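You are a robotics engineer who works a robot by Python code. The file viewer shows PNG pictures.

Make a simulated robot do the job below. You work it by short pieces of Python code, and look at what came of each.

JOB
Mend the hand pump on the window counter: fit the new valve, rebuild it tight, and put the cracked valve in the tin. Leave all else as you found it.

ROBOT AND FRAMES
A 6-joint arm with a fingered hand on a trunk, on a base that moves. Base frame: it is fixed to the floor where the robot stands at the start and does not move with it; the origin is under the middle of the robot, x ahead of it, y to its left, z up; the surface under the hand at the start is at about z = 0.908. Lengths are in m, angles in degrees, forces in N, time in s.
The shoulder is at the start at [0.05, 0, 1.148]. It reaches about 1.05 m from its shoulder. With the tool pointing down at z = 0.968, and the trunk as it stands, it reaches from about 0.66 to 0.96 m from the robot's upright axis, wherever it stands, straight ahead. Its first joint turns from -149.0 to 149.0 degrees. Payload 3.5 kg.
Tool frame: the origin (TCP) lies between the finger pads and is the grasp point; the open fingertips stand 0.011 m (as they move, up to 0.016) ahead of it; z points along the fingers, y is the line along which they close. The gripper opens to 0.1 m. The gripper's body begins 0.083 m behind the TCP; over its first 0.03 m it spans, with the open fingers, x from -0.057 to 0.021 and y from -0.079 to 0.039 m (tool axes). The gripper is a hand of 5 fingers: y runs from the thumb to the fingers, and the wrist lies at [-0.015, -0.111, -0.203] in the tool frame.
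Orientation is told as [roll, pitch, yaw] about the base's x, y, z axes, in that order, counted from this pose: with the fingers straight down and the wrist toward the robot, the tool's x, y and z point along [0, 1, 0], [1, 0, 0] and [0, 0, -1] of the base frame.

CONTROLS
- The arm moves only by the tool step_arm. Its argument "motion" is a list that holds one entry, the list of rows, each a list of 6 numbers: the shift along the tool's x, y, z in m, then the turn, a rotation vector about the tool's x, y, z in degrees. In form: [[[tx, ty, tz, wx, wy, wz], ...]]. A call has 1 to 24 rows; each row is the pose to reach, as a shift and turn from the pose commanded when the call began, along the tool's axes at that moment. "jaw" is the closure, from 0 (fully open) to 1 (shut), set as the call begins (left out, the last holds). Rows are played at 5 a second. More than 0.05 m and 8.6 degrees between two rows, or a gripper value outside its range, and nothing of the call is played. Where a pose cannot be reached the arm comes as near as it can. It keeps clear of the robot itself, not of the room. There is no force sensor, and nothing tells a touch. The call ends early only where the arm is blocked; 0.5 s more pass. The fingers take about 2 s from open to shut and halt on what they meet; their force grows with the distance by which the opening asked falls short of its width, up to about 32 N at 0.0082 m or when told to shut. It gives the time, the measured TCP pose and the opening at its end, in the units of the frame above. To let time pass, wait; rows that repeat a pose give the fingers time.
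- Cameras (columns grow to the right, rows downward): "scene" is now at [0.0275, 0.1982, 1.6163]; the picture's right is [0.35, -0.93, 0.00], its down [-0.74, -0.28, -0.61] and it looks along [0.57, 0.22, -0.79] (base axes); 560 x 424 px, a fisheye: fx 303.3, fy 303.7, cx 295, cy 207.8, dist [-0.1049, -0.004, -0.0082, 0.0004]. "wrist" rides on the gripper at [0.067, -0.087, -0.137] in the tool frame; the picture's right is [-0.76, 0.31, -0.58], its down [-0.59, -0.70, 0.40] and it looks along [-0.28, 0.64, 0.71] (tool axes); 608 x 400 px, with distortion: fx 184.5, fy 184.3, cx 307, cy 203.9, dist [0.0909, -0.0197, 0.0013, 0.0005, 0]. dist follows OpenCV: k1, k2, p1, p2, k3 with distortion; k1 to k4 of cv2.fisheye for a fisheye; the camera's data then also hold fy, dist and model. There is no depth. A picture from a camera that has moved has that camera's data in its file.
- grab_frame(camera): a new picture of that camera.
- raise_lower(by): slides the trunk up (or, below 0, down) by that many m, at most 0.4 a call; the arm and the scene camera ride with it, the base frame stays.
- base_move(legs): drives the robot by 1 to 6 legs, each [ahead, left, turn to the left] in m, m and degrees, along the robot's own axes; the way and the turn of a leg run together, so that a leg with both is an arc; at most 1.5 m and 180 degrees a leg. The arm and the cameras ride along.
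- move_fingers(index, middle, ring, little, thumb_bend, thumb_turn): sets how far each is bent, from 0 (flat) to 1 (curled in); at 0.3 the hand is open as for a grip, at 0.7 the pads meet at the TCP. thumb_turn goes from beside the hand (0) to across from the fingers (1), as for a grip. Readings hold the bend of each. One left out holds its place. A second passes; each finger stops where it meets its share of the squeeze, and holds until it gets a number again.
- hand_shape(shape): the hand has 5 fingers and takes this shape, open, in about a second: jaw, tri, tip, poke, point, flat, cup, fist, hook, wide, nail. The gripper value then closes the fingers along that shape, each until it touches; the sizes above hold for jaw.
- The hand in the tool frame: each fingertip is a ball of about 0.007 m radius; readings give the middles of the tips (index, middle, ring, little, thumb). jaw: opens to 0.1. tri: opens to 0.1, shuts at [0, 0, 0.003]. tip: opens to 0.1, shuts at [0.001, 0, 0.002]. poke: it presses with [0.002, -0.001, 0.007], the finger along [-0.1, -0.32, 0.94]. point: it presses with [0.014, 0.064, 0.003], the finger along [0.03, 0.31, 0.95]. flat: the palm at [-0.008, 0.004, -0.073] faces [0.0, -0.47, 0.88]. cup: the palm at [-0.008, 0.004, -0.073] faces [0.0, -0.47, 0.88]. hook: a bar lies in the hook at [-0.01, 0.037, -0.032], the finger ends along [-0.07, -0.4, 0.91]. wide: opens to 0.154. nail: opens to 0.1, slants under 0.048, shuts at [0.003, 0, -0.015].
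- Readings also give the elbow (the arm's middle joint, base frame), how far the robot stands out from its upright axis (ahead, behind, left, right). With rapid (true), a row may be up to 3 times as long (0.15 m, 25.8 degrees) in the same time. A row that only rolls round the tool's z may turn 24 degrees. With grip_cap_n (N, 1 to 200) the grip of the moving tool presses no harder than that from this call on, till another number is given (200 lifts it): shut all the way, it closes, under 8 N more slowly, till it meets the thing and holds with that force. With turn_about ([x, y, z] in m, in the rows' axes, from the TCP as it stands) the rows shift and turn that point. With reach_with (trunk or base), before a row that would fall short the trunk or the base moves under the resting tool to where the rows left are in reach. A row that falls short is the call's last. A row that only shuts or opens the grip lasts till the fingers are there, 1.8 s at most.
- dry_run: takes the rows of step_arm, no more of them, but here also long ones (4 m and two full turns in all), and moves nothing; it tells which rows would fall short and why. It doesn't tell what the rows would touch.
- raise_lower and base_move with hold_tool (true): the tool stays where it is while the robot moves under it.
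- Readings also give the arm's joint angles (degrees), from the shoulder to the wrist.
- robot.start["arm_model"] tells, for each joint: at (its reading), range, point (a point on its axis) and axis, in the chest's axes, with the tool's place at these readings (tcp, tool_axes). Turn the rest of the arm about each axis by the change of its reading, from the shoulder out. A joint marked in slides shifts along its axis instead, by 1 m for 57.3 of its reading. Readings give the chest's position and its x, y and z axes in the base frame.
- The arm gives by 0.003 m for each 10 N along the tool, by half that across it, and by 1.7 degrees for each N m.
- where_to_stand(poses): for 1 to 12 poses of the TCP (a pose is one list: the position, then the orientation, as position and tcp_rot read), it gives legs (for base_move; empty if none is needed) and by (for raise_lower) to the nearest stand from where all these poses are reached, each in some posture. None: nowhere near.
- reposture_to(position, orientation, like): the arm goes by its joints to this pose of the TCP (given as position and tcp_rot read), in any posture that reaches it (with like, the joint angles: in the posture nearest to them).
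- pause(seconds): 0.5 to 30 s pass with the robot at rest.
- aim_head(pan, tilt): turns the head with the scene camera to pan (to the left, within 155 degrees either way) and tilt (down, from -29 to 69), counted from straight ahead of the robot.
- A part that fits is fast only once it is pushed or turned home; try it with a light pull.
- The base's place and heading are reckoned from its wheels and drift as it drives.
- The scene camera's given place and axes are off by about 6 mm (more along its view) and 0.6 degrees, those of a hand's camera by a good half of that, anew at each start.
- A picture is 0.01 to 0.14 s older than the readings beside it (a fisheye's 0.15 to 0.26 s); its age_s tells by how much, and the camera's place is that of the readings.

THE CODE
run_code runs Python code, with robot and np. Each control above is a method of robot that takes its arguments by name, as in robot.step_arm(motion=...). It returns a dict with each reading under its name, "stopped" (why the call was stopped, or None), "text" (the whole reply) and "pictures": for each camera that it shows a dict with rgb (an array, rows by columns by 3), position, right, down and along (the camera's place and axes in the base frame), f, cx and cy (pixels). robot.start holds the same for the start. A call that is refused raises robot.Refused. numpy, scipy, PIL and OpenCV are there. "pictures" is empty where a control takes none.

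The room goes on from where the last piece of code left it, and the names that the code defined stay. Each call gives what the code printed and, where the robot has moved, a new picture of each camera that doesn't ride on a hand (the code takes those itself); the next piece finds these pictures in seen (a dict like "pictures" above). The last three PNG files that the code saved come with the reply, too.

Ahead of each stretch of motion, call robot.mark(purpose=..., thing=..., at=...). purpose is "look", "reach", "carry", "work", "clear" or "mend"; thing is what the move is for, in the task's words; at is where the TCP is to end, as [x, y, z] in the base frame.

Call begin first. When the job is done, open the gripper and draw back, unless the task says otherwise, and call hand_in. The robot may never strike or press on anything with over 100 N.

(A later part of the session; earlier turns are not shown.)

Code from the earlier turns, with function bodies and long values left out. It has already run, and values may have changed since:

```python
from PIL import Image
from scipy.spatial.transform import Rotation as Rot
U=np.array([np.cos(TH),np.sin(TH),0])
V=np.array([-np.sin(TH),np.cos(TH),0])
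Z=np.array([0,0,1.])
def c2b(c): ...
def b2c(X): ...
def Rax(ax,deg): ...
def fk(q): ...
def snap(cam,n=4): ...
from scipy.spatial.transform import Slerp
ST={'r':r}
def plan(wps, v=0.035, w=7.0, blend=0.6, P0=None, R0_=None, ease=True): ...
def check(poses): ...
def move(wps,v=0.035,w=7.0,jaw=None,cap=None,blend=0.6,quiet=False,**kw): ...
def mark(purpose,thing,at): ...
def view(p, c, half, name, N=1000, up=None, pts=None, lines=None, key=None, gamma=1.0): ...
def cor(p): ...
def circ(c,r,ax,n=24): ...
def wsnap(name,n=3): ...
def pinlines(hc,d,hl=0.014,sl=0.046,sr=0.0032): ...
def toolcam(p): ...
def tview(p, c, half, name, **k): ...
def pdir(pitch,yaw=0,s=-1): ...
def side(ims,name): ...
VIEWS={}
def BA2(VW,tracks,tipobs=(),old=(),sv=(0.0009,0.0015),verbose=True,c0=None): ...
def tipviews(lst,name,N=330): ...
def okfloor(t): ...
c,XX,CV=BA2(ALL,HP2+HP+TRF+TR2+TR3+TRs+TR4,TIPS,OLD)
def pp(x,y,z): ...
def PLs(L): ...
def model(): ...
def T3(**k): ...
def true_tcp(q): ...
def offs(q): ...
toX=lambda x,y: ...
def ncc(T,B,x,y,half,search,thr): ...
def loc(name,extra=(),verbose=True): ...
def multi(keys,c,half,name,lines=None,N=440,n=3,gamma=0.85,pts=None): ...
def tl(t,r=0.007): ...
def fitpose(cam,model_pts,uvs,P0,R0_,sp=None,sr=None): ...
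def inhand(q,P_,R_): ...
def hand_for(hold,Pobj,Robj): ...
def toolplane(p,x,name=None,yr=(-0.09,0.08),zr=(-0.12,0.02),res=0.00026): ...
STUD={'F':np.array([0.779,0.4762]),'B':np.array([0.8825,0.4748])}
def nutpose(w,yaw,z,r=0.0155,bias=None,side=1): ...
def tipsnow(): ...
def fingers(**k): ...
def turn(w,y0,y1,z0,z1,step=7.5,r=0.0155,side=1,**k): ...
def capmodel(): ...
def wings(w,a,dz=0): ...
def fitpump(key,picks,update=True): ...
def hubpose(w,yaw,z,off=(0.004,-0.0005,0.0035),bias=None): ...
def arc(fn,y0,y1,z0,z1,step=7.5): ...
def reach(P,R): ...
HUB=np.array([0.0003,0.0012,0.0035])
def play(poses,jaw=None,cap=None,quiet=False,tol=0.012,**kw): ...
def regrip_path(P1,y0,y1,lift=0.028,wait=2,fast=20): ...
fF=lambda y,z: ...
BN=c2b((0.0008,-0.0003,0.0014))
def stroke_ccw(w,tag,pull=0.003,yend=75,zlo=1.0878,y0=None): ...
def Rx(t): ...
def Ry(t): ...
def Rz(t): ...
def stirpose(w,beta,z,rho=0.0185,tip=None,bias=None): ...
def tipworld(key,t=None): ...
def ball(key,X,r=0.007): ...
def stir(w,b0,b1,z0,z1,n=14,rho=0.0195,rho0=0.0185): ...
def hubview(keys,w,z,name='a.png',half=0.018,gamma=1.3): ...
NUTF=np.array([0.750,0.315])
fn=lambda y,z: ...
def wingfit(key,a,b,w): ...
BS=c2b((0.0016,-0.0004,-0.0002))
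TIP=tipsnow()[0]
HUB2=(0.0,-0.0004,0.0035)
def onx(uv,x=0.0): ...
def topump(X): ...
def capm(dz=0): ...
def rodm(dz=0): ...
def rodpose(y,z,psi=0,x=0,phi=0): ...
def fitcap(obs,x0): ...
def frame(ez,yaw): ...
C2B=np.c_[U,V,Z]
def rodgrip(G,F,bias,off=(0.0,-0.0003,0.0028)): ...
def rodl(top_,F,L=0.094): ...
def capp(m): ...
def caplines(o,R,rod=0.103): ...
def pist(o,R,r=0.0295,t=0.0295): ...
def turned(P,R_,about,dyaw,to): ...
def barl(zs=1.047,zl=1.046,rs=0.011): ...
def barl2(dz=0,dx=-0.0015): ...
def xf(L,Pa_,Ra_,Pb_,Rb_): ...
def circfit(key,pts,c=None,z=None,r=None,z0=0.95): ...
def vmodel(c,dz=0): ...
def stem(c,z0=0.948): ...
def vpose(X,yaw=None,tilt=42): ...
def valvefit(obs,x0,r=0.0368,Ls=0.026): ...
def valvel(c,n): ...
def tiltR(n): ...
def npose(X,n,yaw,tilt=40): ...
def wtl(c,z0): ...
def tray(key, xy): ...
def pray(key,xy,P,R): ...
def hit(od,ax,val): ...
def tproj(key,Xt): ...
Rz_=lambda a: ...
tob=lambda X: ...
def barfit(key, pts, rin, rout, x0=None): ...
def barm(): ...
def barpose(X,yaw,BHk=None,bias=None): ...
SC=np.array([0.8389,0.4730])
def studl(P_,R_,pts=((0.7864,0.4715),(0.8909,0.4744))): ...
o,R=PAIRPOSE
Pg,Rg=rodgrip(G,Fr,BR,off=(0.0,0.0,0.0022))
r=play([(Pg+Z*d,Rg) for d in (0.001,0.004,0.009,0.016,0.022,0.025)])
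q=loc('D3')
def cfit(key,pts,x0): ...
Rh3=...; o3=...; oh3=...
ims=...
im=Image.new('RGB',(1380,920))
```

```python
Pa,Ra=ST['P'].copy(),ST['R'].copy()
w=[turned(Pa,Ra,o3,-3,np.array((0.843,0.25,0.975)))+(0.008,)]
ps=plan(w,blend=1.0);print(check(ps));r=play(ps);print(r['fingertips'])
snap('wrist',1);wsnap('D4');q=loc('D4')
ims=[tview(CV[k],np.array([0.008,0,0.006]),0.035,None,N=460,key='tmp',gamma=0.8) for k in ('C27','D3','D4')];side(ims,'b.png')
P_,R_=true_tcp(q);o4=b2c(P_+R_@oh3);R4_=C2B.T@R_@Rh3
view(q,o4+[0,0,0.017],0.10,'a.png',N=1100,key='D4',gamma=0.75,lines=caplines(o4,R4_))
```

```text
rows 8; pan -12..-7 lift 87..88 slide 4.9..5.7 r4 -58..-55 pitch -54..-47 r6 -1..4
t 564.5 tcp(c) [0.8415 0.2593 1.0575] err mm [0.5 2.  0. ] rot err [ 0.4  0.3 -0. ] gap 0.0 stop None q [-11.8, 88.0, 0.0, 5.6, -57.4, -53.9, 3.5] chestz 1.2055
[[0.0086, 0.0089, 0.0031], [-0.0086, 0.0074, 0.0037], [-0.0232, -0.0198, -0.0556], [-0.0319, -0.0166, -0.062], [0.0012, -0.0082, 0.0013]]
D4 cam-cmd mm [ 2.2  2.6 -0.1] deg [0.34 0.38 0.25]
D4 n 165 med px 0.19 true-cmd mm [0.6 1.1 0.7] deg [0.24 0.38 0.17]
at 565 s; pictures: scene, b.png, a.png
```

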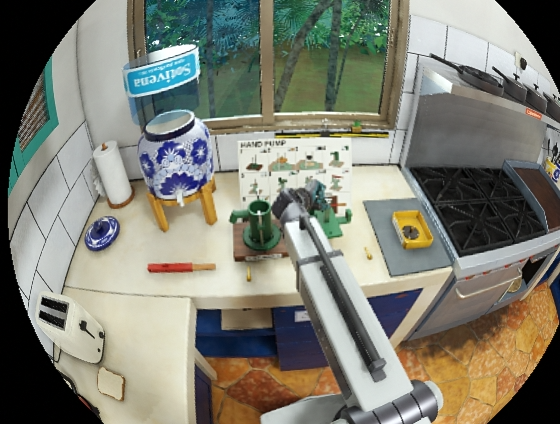

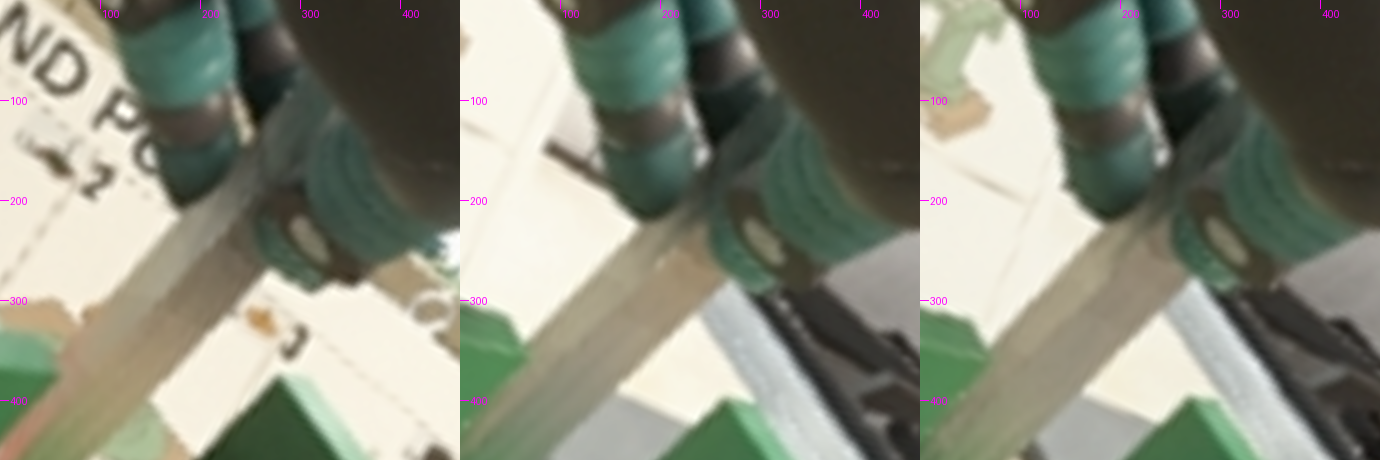

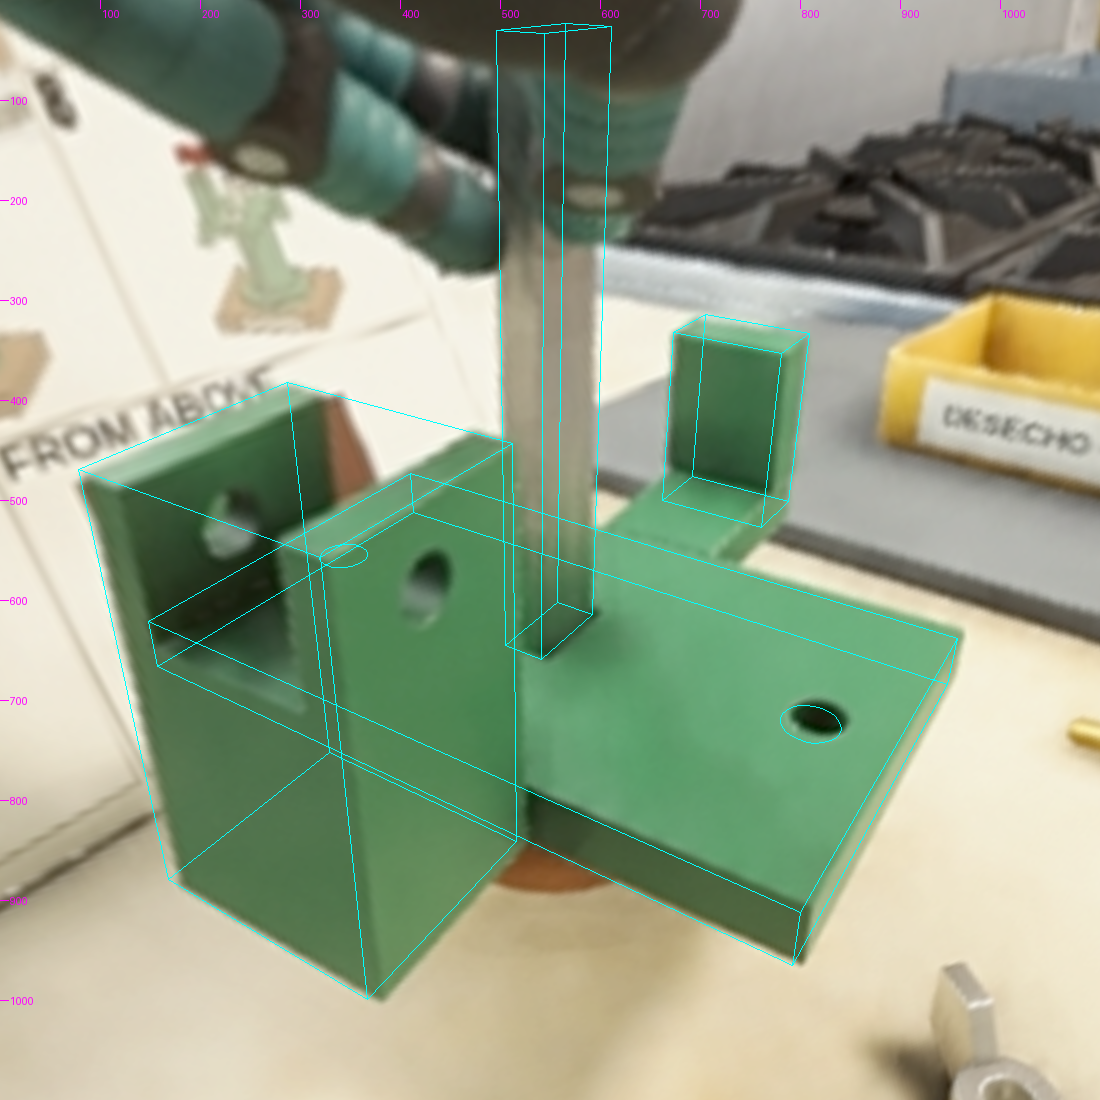

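```python
o4,R4_,oh4,Rh4=cfit('D4',dict(FR=(963,631),FL=(811,903),FLb=(802,962),hF=(819,717),kFo=(327,559),kBo=(80,474),kFob=(382,1001),kBob=(178,879),kFi=(512,446)),[0.843,0.25,0.975,0,0,4])
Pa,Ra=ST['P'].copy(),ST['R'].copy()
y4=Rot.from_matrix(R4_).as_euler('xyz',degrees=True)[2]
# lean the hand 3 deg so the rod hangs straighter
def cappose(X,Q,oh,bias): 
    R_=Q@Ra;return c2b(X)-R_@oh-bias,R_
Qf=Rax(Z,1.7-y4)@Rax(U,3.0)@Rax(V,1.0);Qh=Slerp([0,1],Rot.from_matrix([np.eye(3),Qf]))
BC=c2b((0.001,0.0003,0.0008))
w=[cappose((0.843,0.262,1.03),Qh(0.3).as_matrix(),oh4,BC)+(0.02,),cappose((0.842,0.31,1.118),Qh(0.7).as_matrix(),oh4,BC)+(0.028,),cappose((0.84,0.42,1.128),Qf,oh4,BC)+(0.028,),cappose((0.8392,0.474,1.122),Qf,oh4,BC)+(0.014,),cappose((0.8392,0.474,1.115),Qf,oh4,BC)+(0.006,)]
ps=plan(w,blend=1.0);print(check(ps));r=play(ps);print(r['fingertips'])
wsnap('D5');q=loc('D5')
P_,R_=true_tcp(q);o5=b2c(P_+R_@oh4);R5_=C2B.T@R_@Rh4
def pumptop(): return [circ((*SC,1.068),r_,(0,0,1),48) for r_ in (0.0305,0.0367)]+[circ((*s_,z),0.004,(0,0,1)) for s_ in ((0.7864,0.4715),(0.8909,0.4744)) for z in (1.0965,1.075,1.044)]
view(q,o5+[0,0,0.005],0.105,'a.png',N=1200,key='D5',gamma=0.75,lines=pumptop())
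ims=[tview(CV[k],np.array([0.008,0,0.006]),0.035,None,N=400,key='tmp',gamma=0.8) for k in ('D4','D5')];side(ims,'b.png')
```

```text
o [0.8426 0.2503 0.9754] pump [-0.0066 -0.2231  0.9754] rpy [-2.1 -0.9  4.8] res [0.2, 0.2, -0.7, -0.2, 0.4, 0.1, 0.1, -0.3, -0.0, -0.3, -0.2, 0.4, 0.6, -0.3, -0.9, -0.1, 0.4, 0.7]
tips in cap frame [[9.4, 8.3, 74.0], [8.9, -2.5, 87.5], [-7.3, 4.2, 81.4]] ez [-0.0191  0.0357  0.9992]
rows 18; pan -30..-12 lift 88..102 slide 5.7..11.2 r4 -58..-53 pitch -79..-54 r6 -4..5
t 568.6 tcp(c) [0.839  0.4775 1.1961] err mm [ 0.8 -0.4 -1.1] rot err [ 0.1 -0.  -0.1] gap 0.0 stop None q [-30.6, 100.9, 0.0, 11.2, -56.9, -79.4, 5.4] chestz 1.205
[[0.0086, 0.0089, 0.0031], [-0.0086, 0.0074, 0.0037], [-0.0232, -0.0198, -0.0556], [-0.0319, -0.0166, -0.062], [0.0012, -0.0082, 0.0013]]
D5 cam-cmd mm [ 2.9  0.6 -1.2] deg [ 0.15  0.08 -0.02]
D5 n 166 med px 0.15 true-cmd mm [ 1.7 -0.3 -0.1] deg [ 0.02  0.02 -0.1 ]
at 569 s; pictures: scene, a.png, b.png
```

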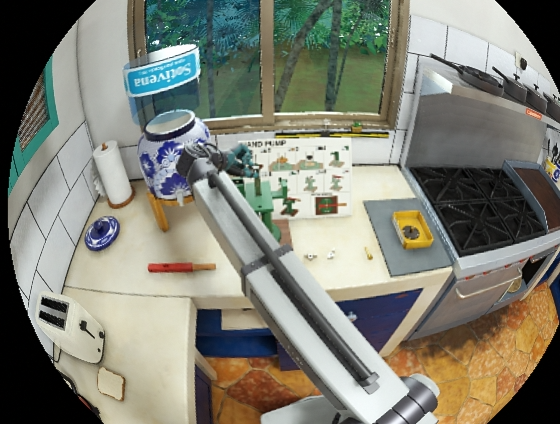

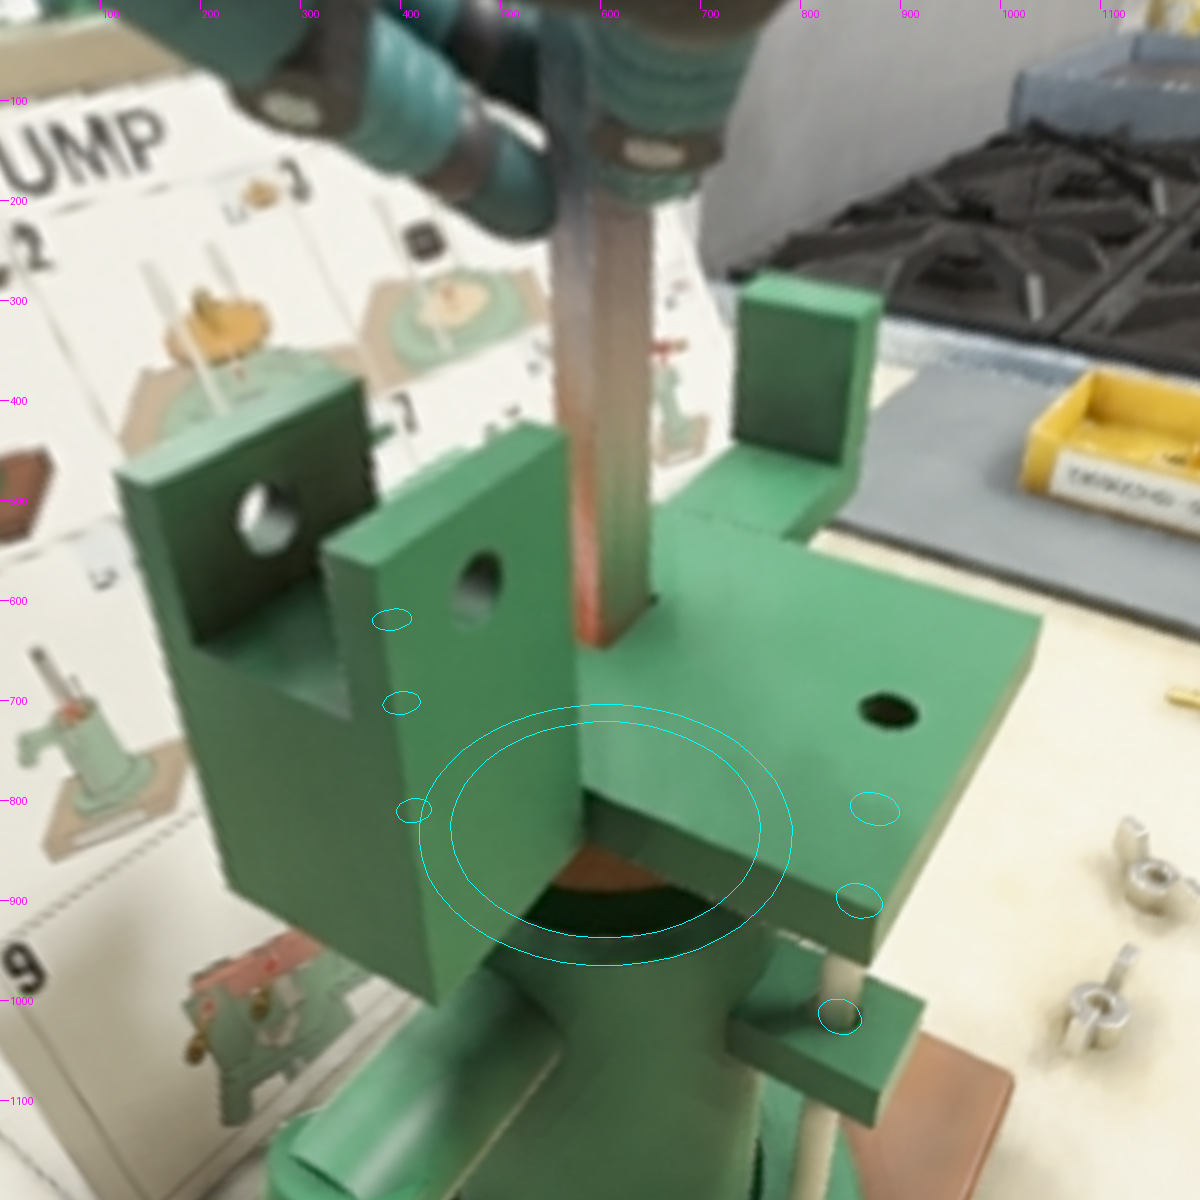

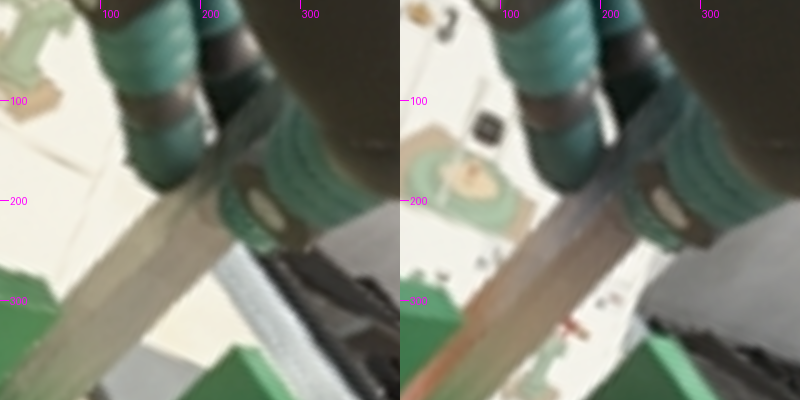

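```python
o5,R5_,oh5,Rh5=cfit('D5',dict(FR=(1043,617),FL=(880,910),FLb=(868,966),hF=(889,711),kFo=(378,567),kBo=(117,470),kFob=(438,1005),kBob=(230,888),kFi=(568,434),pBi=(738,292)),[0.84,0.474,1.115,0,0,2])
def report(o_,R_c):
    print('piston foot',o_+R_c@[0,0,-0.0395],'hF',o_+R_c@[-0.0517,0,-0.0105],'hB',o_+R_c@[0.0517,0,-0.0105])
report(o5,R5_)
CV['sd5']=cor(snap('scene',8))
a=view(CV['D5'],o5+[0,0,-0.02],0.075,None,N=800,key='tmp',gamma=0.6,lines=pumptop()+pist(o5,R5_)+caplines(o5,R5_)[-7:-6])
b=view(CV['sd5'],o5+[0,0,0],0.1,None,N=560,key='tmp',lines=caplines(o5,R5_));side([a,b],'a.png')
```

```text
o [0.8396 0.4697 1.1136] pump [-0.0006 -0.0038  1.1136] rpy [-1.3  0.   1.9] res [-0.2, 0.0, 0.2, -0.2, 0.4, 0.5, -0.2, -0.2, 0.2, -0.2, -0.4, -0.2, -0.2, -0.2, 0.2, -0.2, -0.1, 0.6, 0.1, 0.2]
tips in cap frame [[9.2, 9.4, 75.0], [8.5, -1.9, 88.0], [-7.6, 5.2, 82.0]] ez [-0.0002  0.0232  0.9997]
piston foot [0.8396 0.4687 1.0741] hF [0.7879 0.4677 1.1031] hB [0.8913 0.4711 1.103 ]
at 569 s; pictures: a.png
```

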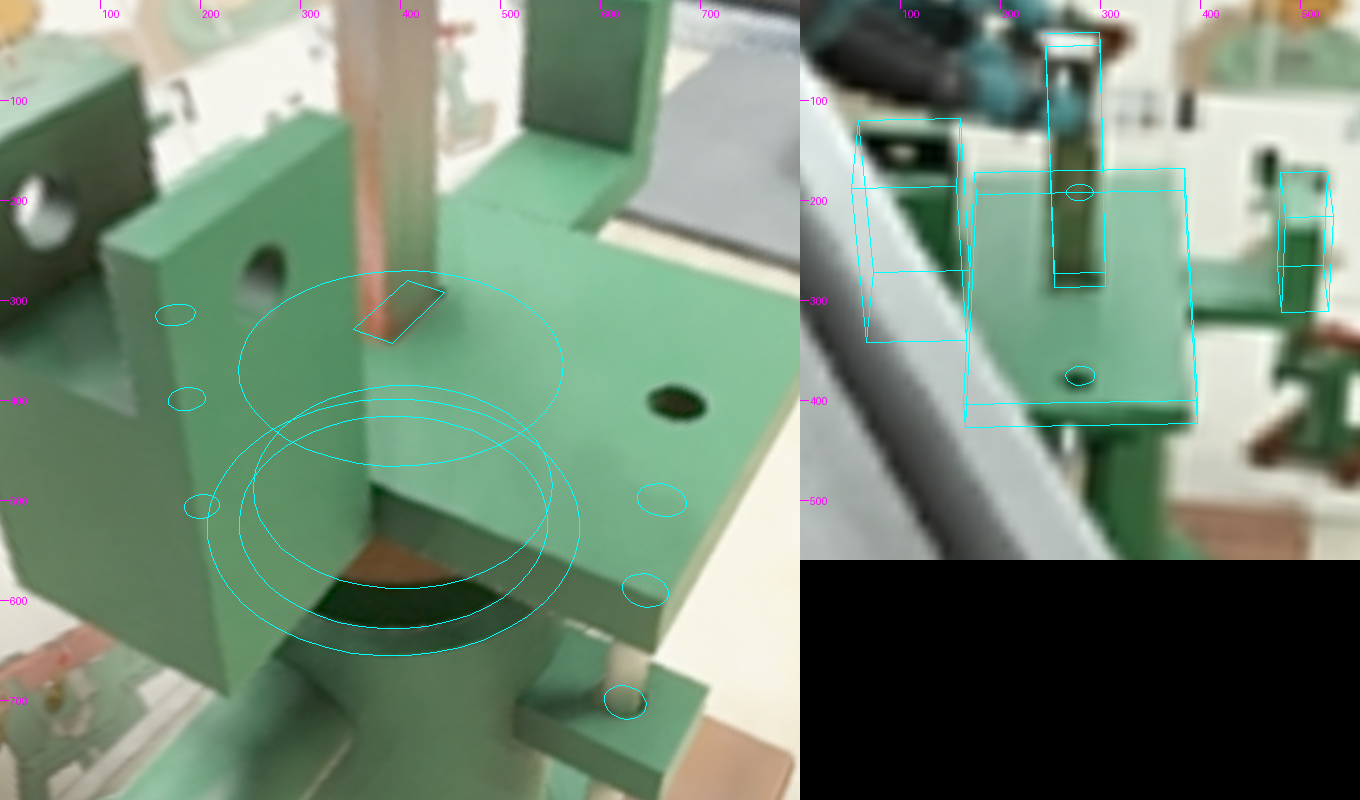

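```python
Pa,Ra=ST['P'].copy(),ST['R'].copy()
d_=c2b((-0.0005,0.0040,-0.003))
r=play([(Pa+d_*k,Ra) for k in (0.3,0.75,1.0)]);print(r['fingertips'])
wsnap('D6');q=loc('D6')
P_,R_=true_tcp(q);o6=b2c(P_+R_@oh5);R6_=C2B.T@R_@Rh5;report(o6,R6_)
view(q,o6+[0,0,0.005],0.105,'a.png',N=1200,key='D6',gamma=0.7,lines=pumptop()+caplines(o6,R6_,0))
```

```text
t 569.7 tcp(c) [0.8361 0.4824 1.1934] err mm [-1.6  0.6 -0.8] rot err [ 0.1 -0.  -0.1] gap 0.0 stop None q [-31.0, 100.7, 0.0, 11.2, -57.1, -79.6, 5.7] chestz 1.205
[[0.0086, 0.0089, 0.0031], [-0.0086, 0.0074, 0.0037], [-0.0232, -0.0198, -0.0556], [-0.0319, -0.0166, -0.062], [0.0012, -0.0082, 0.0013]]
D6 cam-cmd mm [1.4 0.5 0.5] deg [0.1  0.03 0.01]
D6 n 163 med px 0.14 true-cmd mm [ 0.3 -0.1  0.4] deg [ 0.04 -0.03 -0.03]
piston foot [0.8378 0.473  1.0715] hF [0.7861 0.4718 1.1005] hB [0.8894 0.4754 1.1005]
at 570 s; pictures: scene, a.png
```

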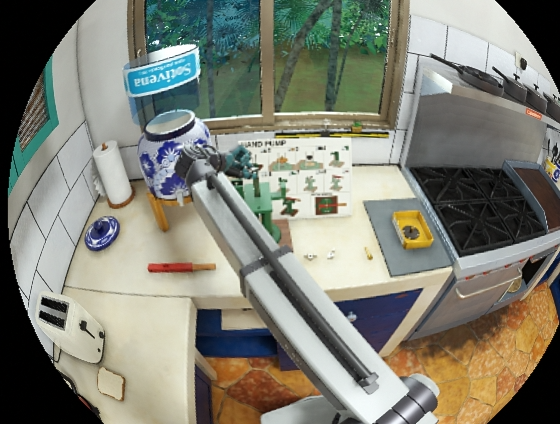

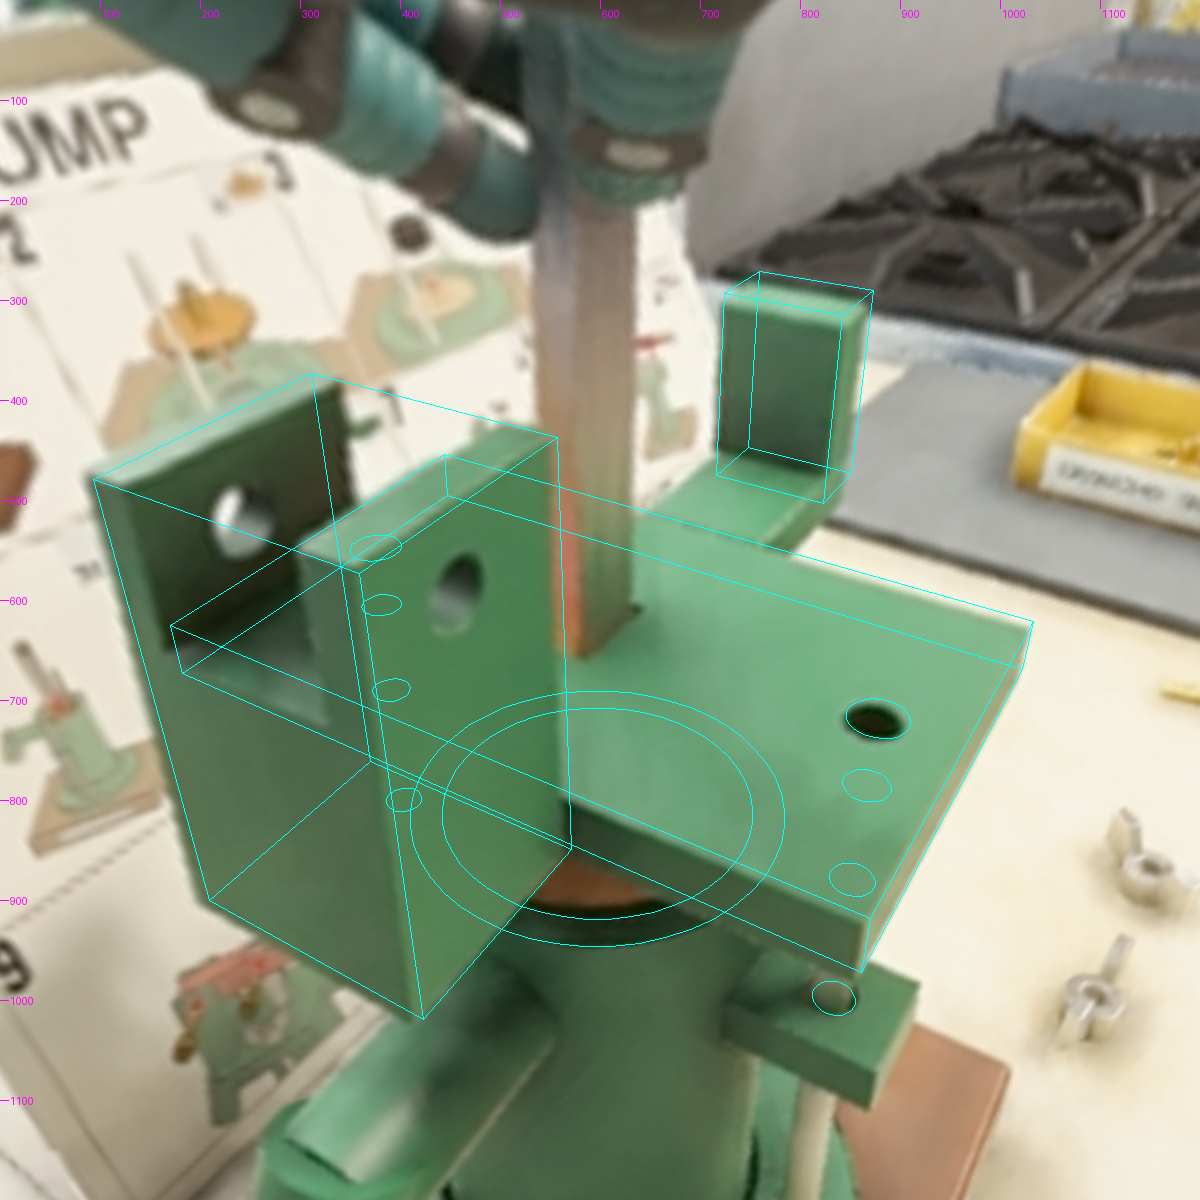

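```python
Pa=ST['P']+c2b((0.0006,-0.0006,0))
r=play([(Pa-Z*d,Ra) for d in (0.001,0.003,0.0055,0.008,0.0105,0.012)]);print(r['fingertips'])
wsnap('D7',2);q=loc('D7')
P_,R_=true_tcp(q);o7=b2c(P_+R_@oh5);R7_=C2B.T@R_@Rh5;report(o7,R7_)
view(q,o7+[0,0,0.005],0.105,'a.png',N=1200,key='D7',gamma=0.7,lines=pumptop()+caplines(o7,R7_,0))
```

```text
t 571.2 tcp(c) [0.8383 0.4814 1.1826] err mm [0.  0.2 0.4] rot err [ 0.1 -0.  -0.1] gap 0.0 stop None q [-30.9, 99.7, 0.0, 11.1, -57.2, -78.9, 6.5] chestz 1.205
[[0.0086, 0.0089, 0.0031], [-0.0086, 0.0074, 0.0037], [-0.0232, -0.0198, -0.0556], [-0.0319, -0.0166, -0.062], [-0.0001, -0.0077, 0.0023]]
D7 cam-cmd mm [ 2.1 -0.3  1.6] deg [ 0.05 -0.06 -0.01]
D7 n 170 med px 0.15 true-cmd mm [ 1.1 -0.5  0.4] deg [-0.01 -0.02 -0.06]
piston foot [0.8391 0.4718 1.0595] hF [0.7874 0.4707 1.0885] hB [0.8907 0.4743 1.0885]
at 571 s; pictures: scene, a.png
```

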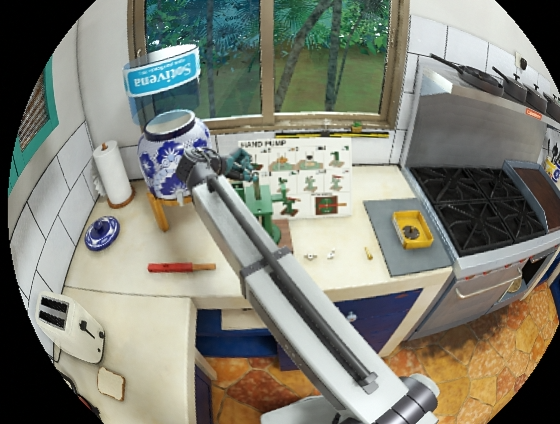

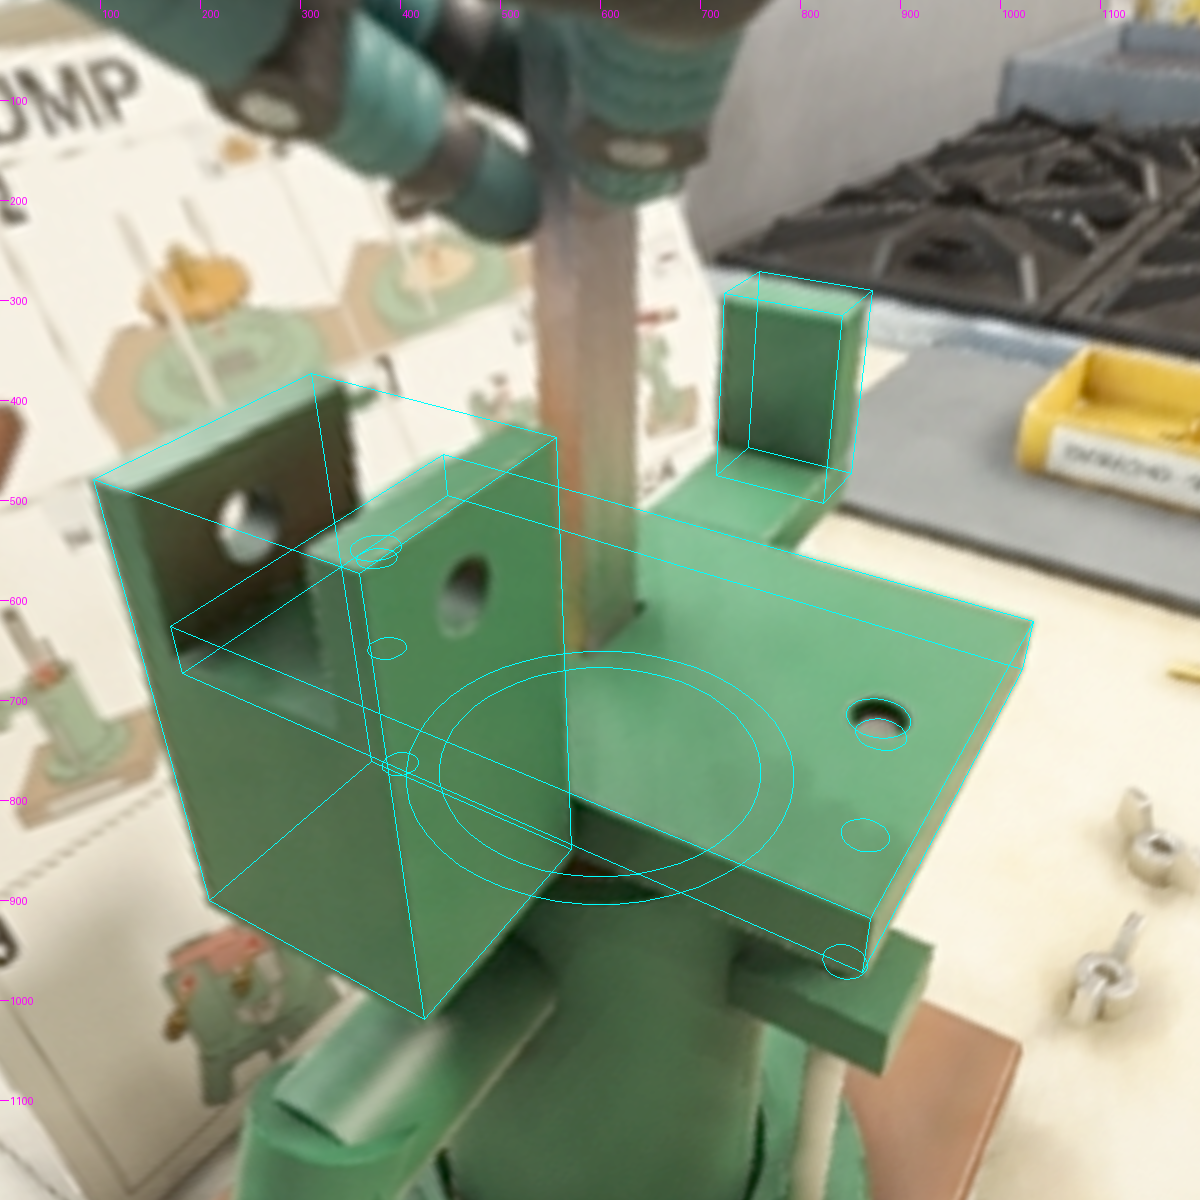

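```python
Pa=ST['P'].copy()
r=move([(Pa+c2b((0,-0.0018,-0.018)),Ra,0.005),(Pa+c2b((0,-0.0022,-0.034)),Ra,0.006)]);print(r['fingertips'])
wsnap('D8',2);q=loc('D8')
P_,R_=true_tcp(q);print('rod top',b2c(P_+R_@(oh5+Rh5@[0,0,0.103])))
CAPO=np.r_[0.8392,0.4728,1.0785];CAPR=Rz_(1.8)
view(q,CAPO+[0,0.01,0.03],0.10,'a.png',N=1100,key='D8',gamma=0.7,lines=caplines(CAPO,CAPR,0))
```

```text
t 573.2 tcp(c) [0.8389 0.4792 1.1492] err mm [0.6 0.1 1. ] rot err [ 0.  -0.3 -0.2] gap 0.0 stop None q [-30.7, 96.9, 0.0, 10.9, -57.7, -77.2, 9.0] chestz 1.205
[[0.0086, 0.0089, 0.0031], [-0.0092, 0.0081, 0.0037], [-0.0232, -0.0198, -0.0556], [-0.0319, -0.0166, -0.062], [-0.0009, -0.0073, 0.0026]]
D8 cam-cmd mm [3.1 0.5 1. ] deg [ 0.13 -0.08 -0.02]
D8 n 160 med px 0.13 true-cmd mm [ 1.9 -0.5  1.9] deg [-0.01 -0.12 -0.08]
rod top [0.8398 0.473  1.1696]
at 573 s; pictures: scene, a.png
```

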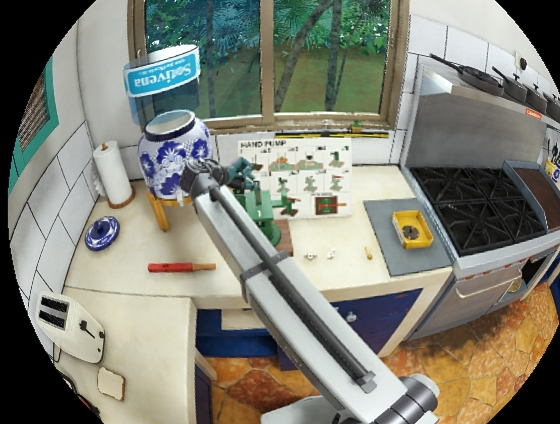

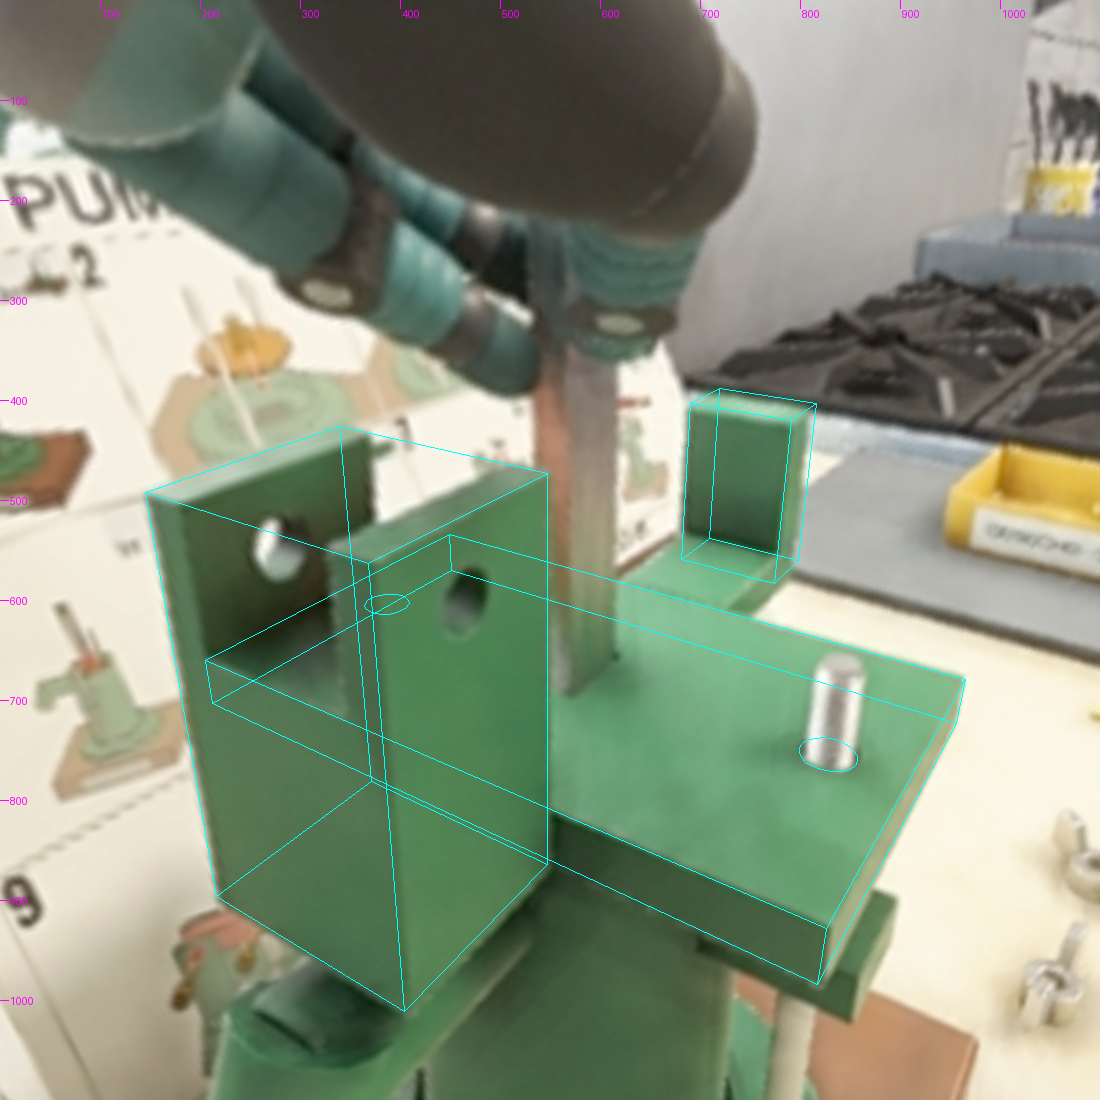

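```python
Pa=ST['P'].copy()
r=move([(Pa+c2b((-0.0004,0,-0.024)),Ra,0.007)]);print(r['fingertips'])
wsnap('D9',2);q=loc('D9')
P_,R_=true_tcp(q);print('rod top',b2c(P_+R_@(oh5+Rh5@[0,0,0.103])))
CV['sd9']=cor(snap('scene',6))
a=view(q,CAPO+[0,0.02,0.05],0.08,None,N=800,key='D9',gamma=0.7)
b=view(CV['sd9'],CAPO+[0,0.03,0.05],0.1,None,N=560,key='tmp',lines=caplines(CAPO,CAPR,0));side([a,b],'a.png')
```

```text
t 574.5 tcp(c) [0.8382 0.4795 1.1291] err mm [0.3 0.5 4.9] rot err [ 0.5 -0.6 -0.3] gap 0.0 stop None q [-30.8, 95.0, 0.0, 10.7, -58.1, -76.1, 11.1] chestz 1.2058
[[0.0082, 0.009, 0.003], [-0.0092, 0.0081, 0.0037], [-0.0232, -0.0198, -0.0556], [-0.0319, -0.0166, -0.062], [-0.0009, -0.0073, 0.0026]]
D9 cam-cmd mm [1.  1.6 4.5] deg [ 0.55 -0.6  -0.14]
D9 n 121 med px 0.12 true-cmd mm [ 0.5 -0.4  4.8] deg [ 0.38 -0.54 -0.17]
rod top [0.8378 0.473  1.1484]
at 574 s; pictures: scene, a.png
```

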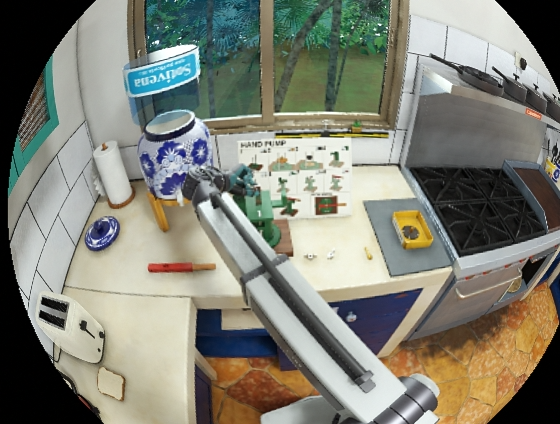

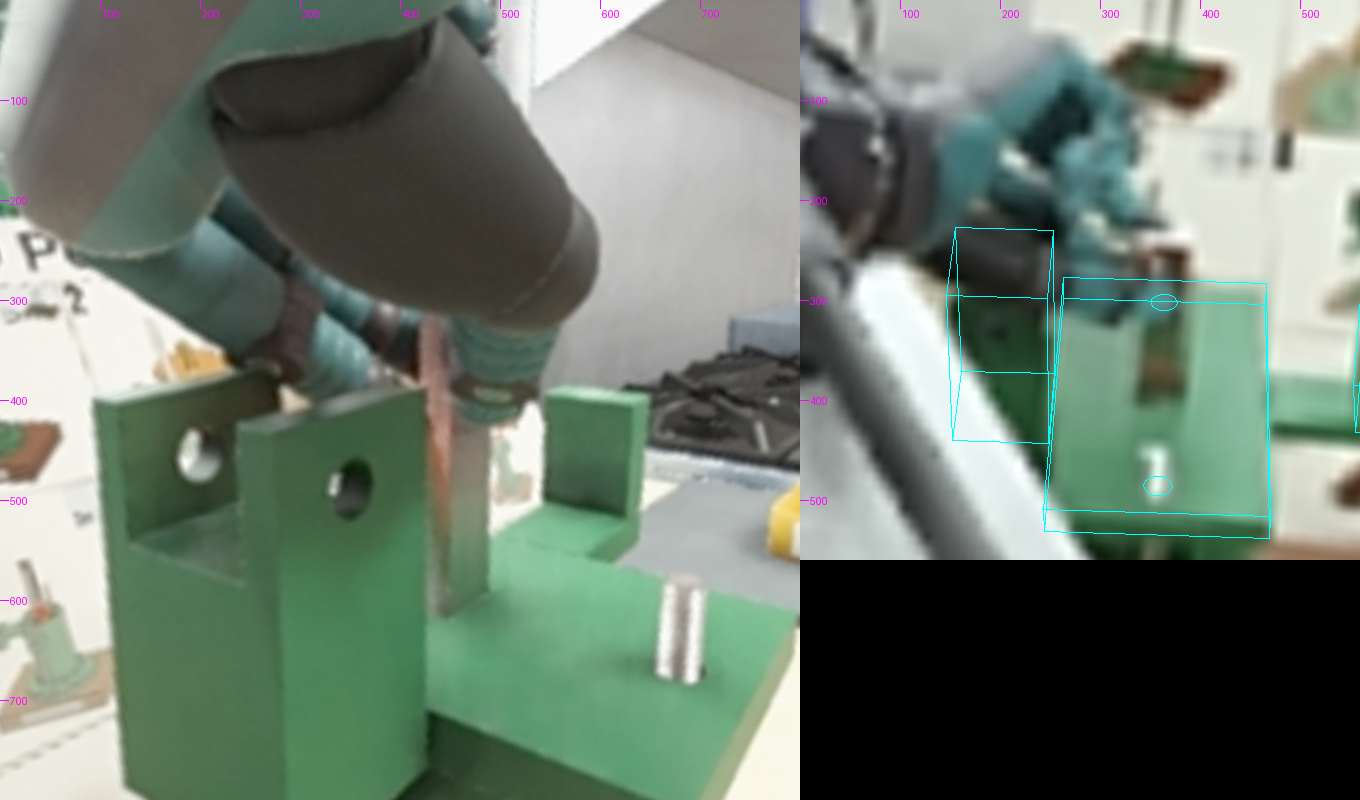

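```python
Pa=ST['P']+Z*0.006
play([(Pa-Z*0.002,Ra),(Pa,Ra)],quiet=True)
mark('clear','piston rod',Pa+c2b((0,0.02,0.035)))
r=play([(Pa+Z*0.001,Ra),(Pa+Z*0.002,Ra)],jaw=0.73,quiet=True)
r=move([(Pa+c2b((0,0.004,0.028)),Ra,0.012)])
snap('wrist',1);wsnap('D10',2);q=loc('D10')
view(q,CAPO+[0,0.01,0.04],0.09,'a.png',N=1000,key='D10',gamma=0.7,lines=caplines(CAPO,CAPR,0.055))
```

```text
t 578.1 tcp(c) [0.839  0.4828 1.1589] err mm [ 1.  -0.2  0.7] rot err [ 0.  -0.1 -0.1] gap 0.0288 stop None q [-31.0, 97.7, 0.0, 11.0, -57.5, -77.9, 8.4] chestz 1.204
D10 cam-cmd mm [0.9 0.7 0.9] deg [ 0.15 -0.03 -0.03]
D10 n 222 med px 0.15 true-cmd mm [ 1.3 -0.3  0.9] deg [ 0.05 -0.05 -0.03]
at 578 s; pictures: scene, a.png
```

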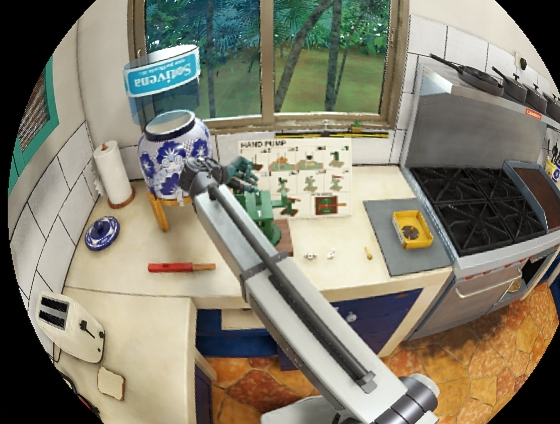

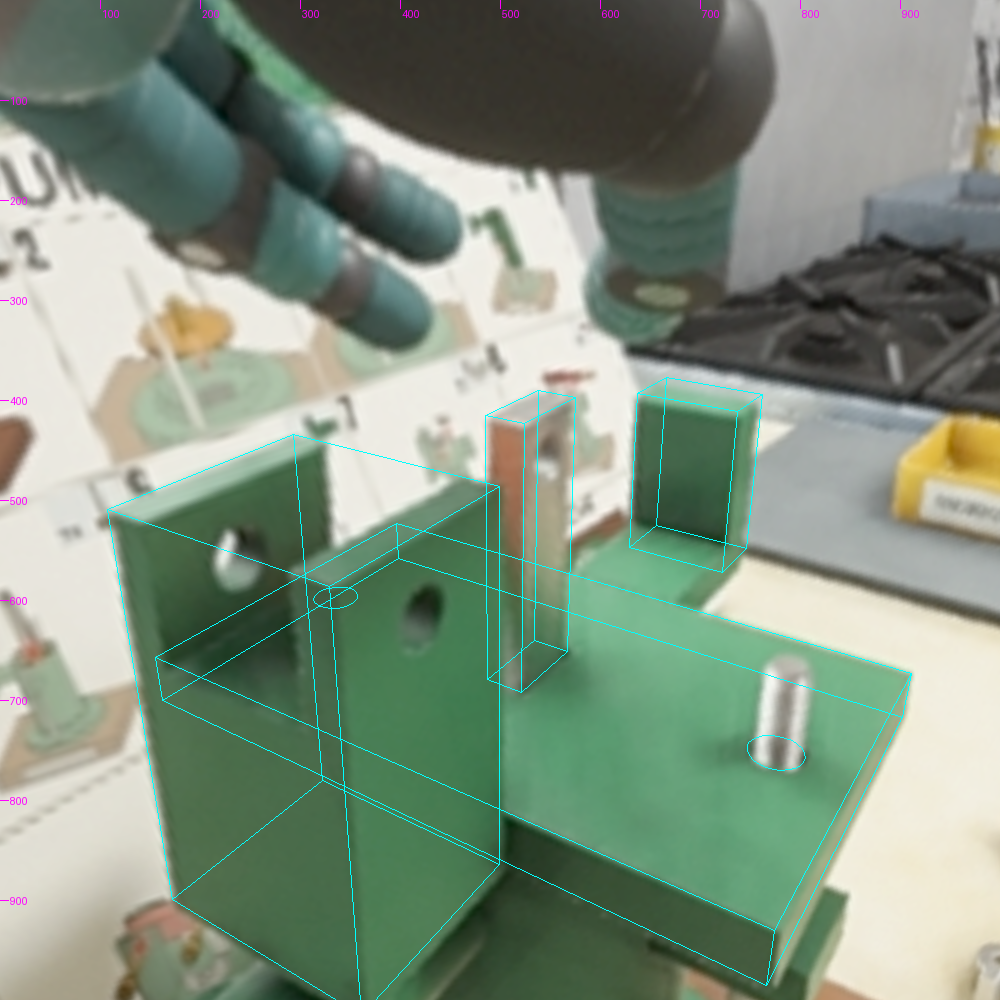

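```python
ims=[view(CV[k],np.r_[STUD[w],1.097],0.032,None,N=440,key='tmp',gamma=1.0) for k,w in (('S8','F'),('S9','F'),('S10','F'),('S14','B'),('S15','B'),('S30','B'))]
ims+=[view(CV[k],np.r_[c_,0.913],0.032,None,N=440,key='tmp',gamma=1.0) for k,c_ in (('S11',NUTF),('S12',NUTF),('D10',(0.75,0.28)))]
im=Image.new('RGB',(1320,1320))
for i,x_ in enumerate(ims): im.paste(x_,(440*(i%3),440*(i//3)))
im.save('a.png');print(HUB,HUB2,b2c(BN),b2c(BS),TIP)
```

```text
[0.0003 0.0012 0.0035] (0.0, -0.0004, 0.0035) [ 0.0008 -0.0003  0.0014] [ 0.0016 -0.0004 -0.0002] [ 0.0078  0.0848 -0.019 ]
at 578 s; pictures: a.png
```

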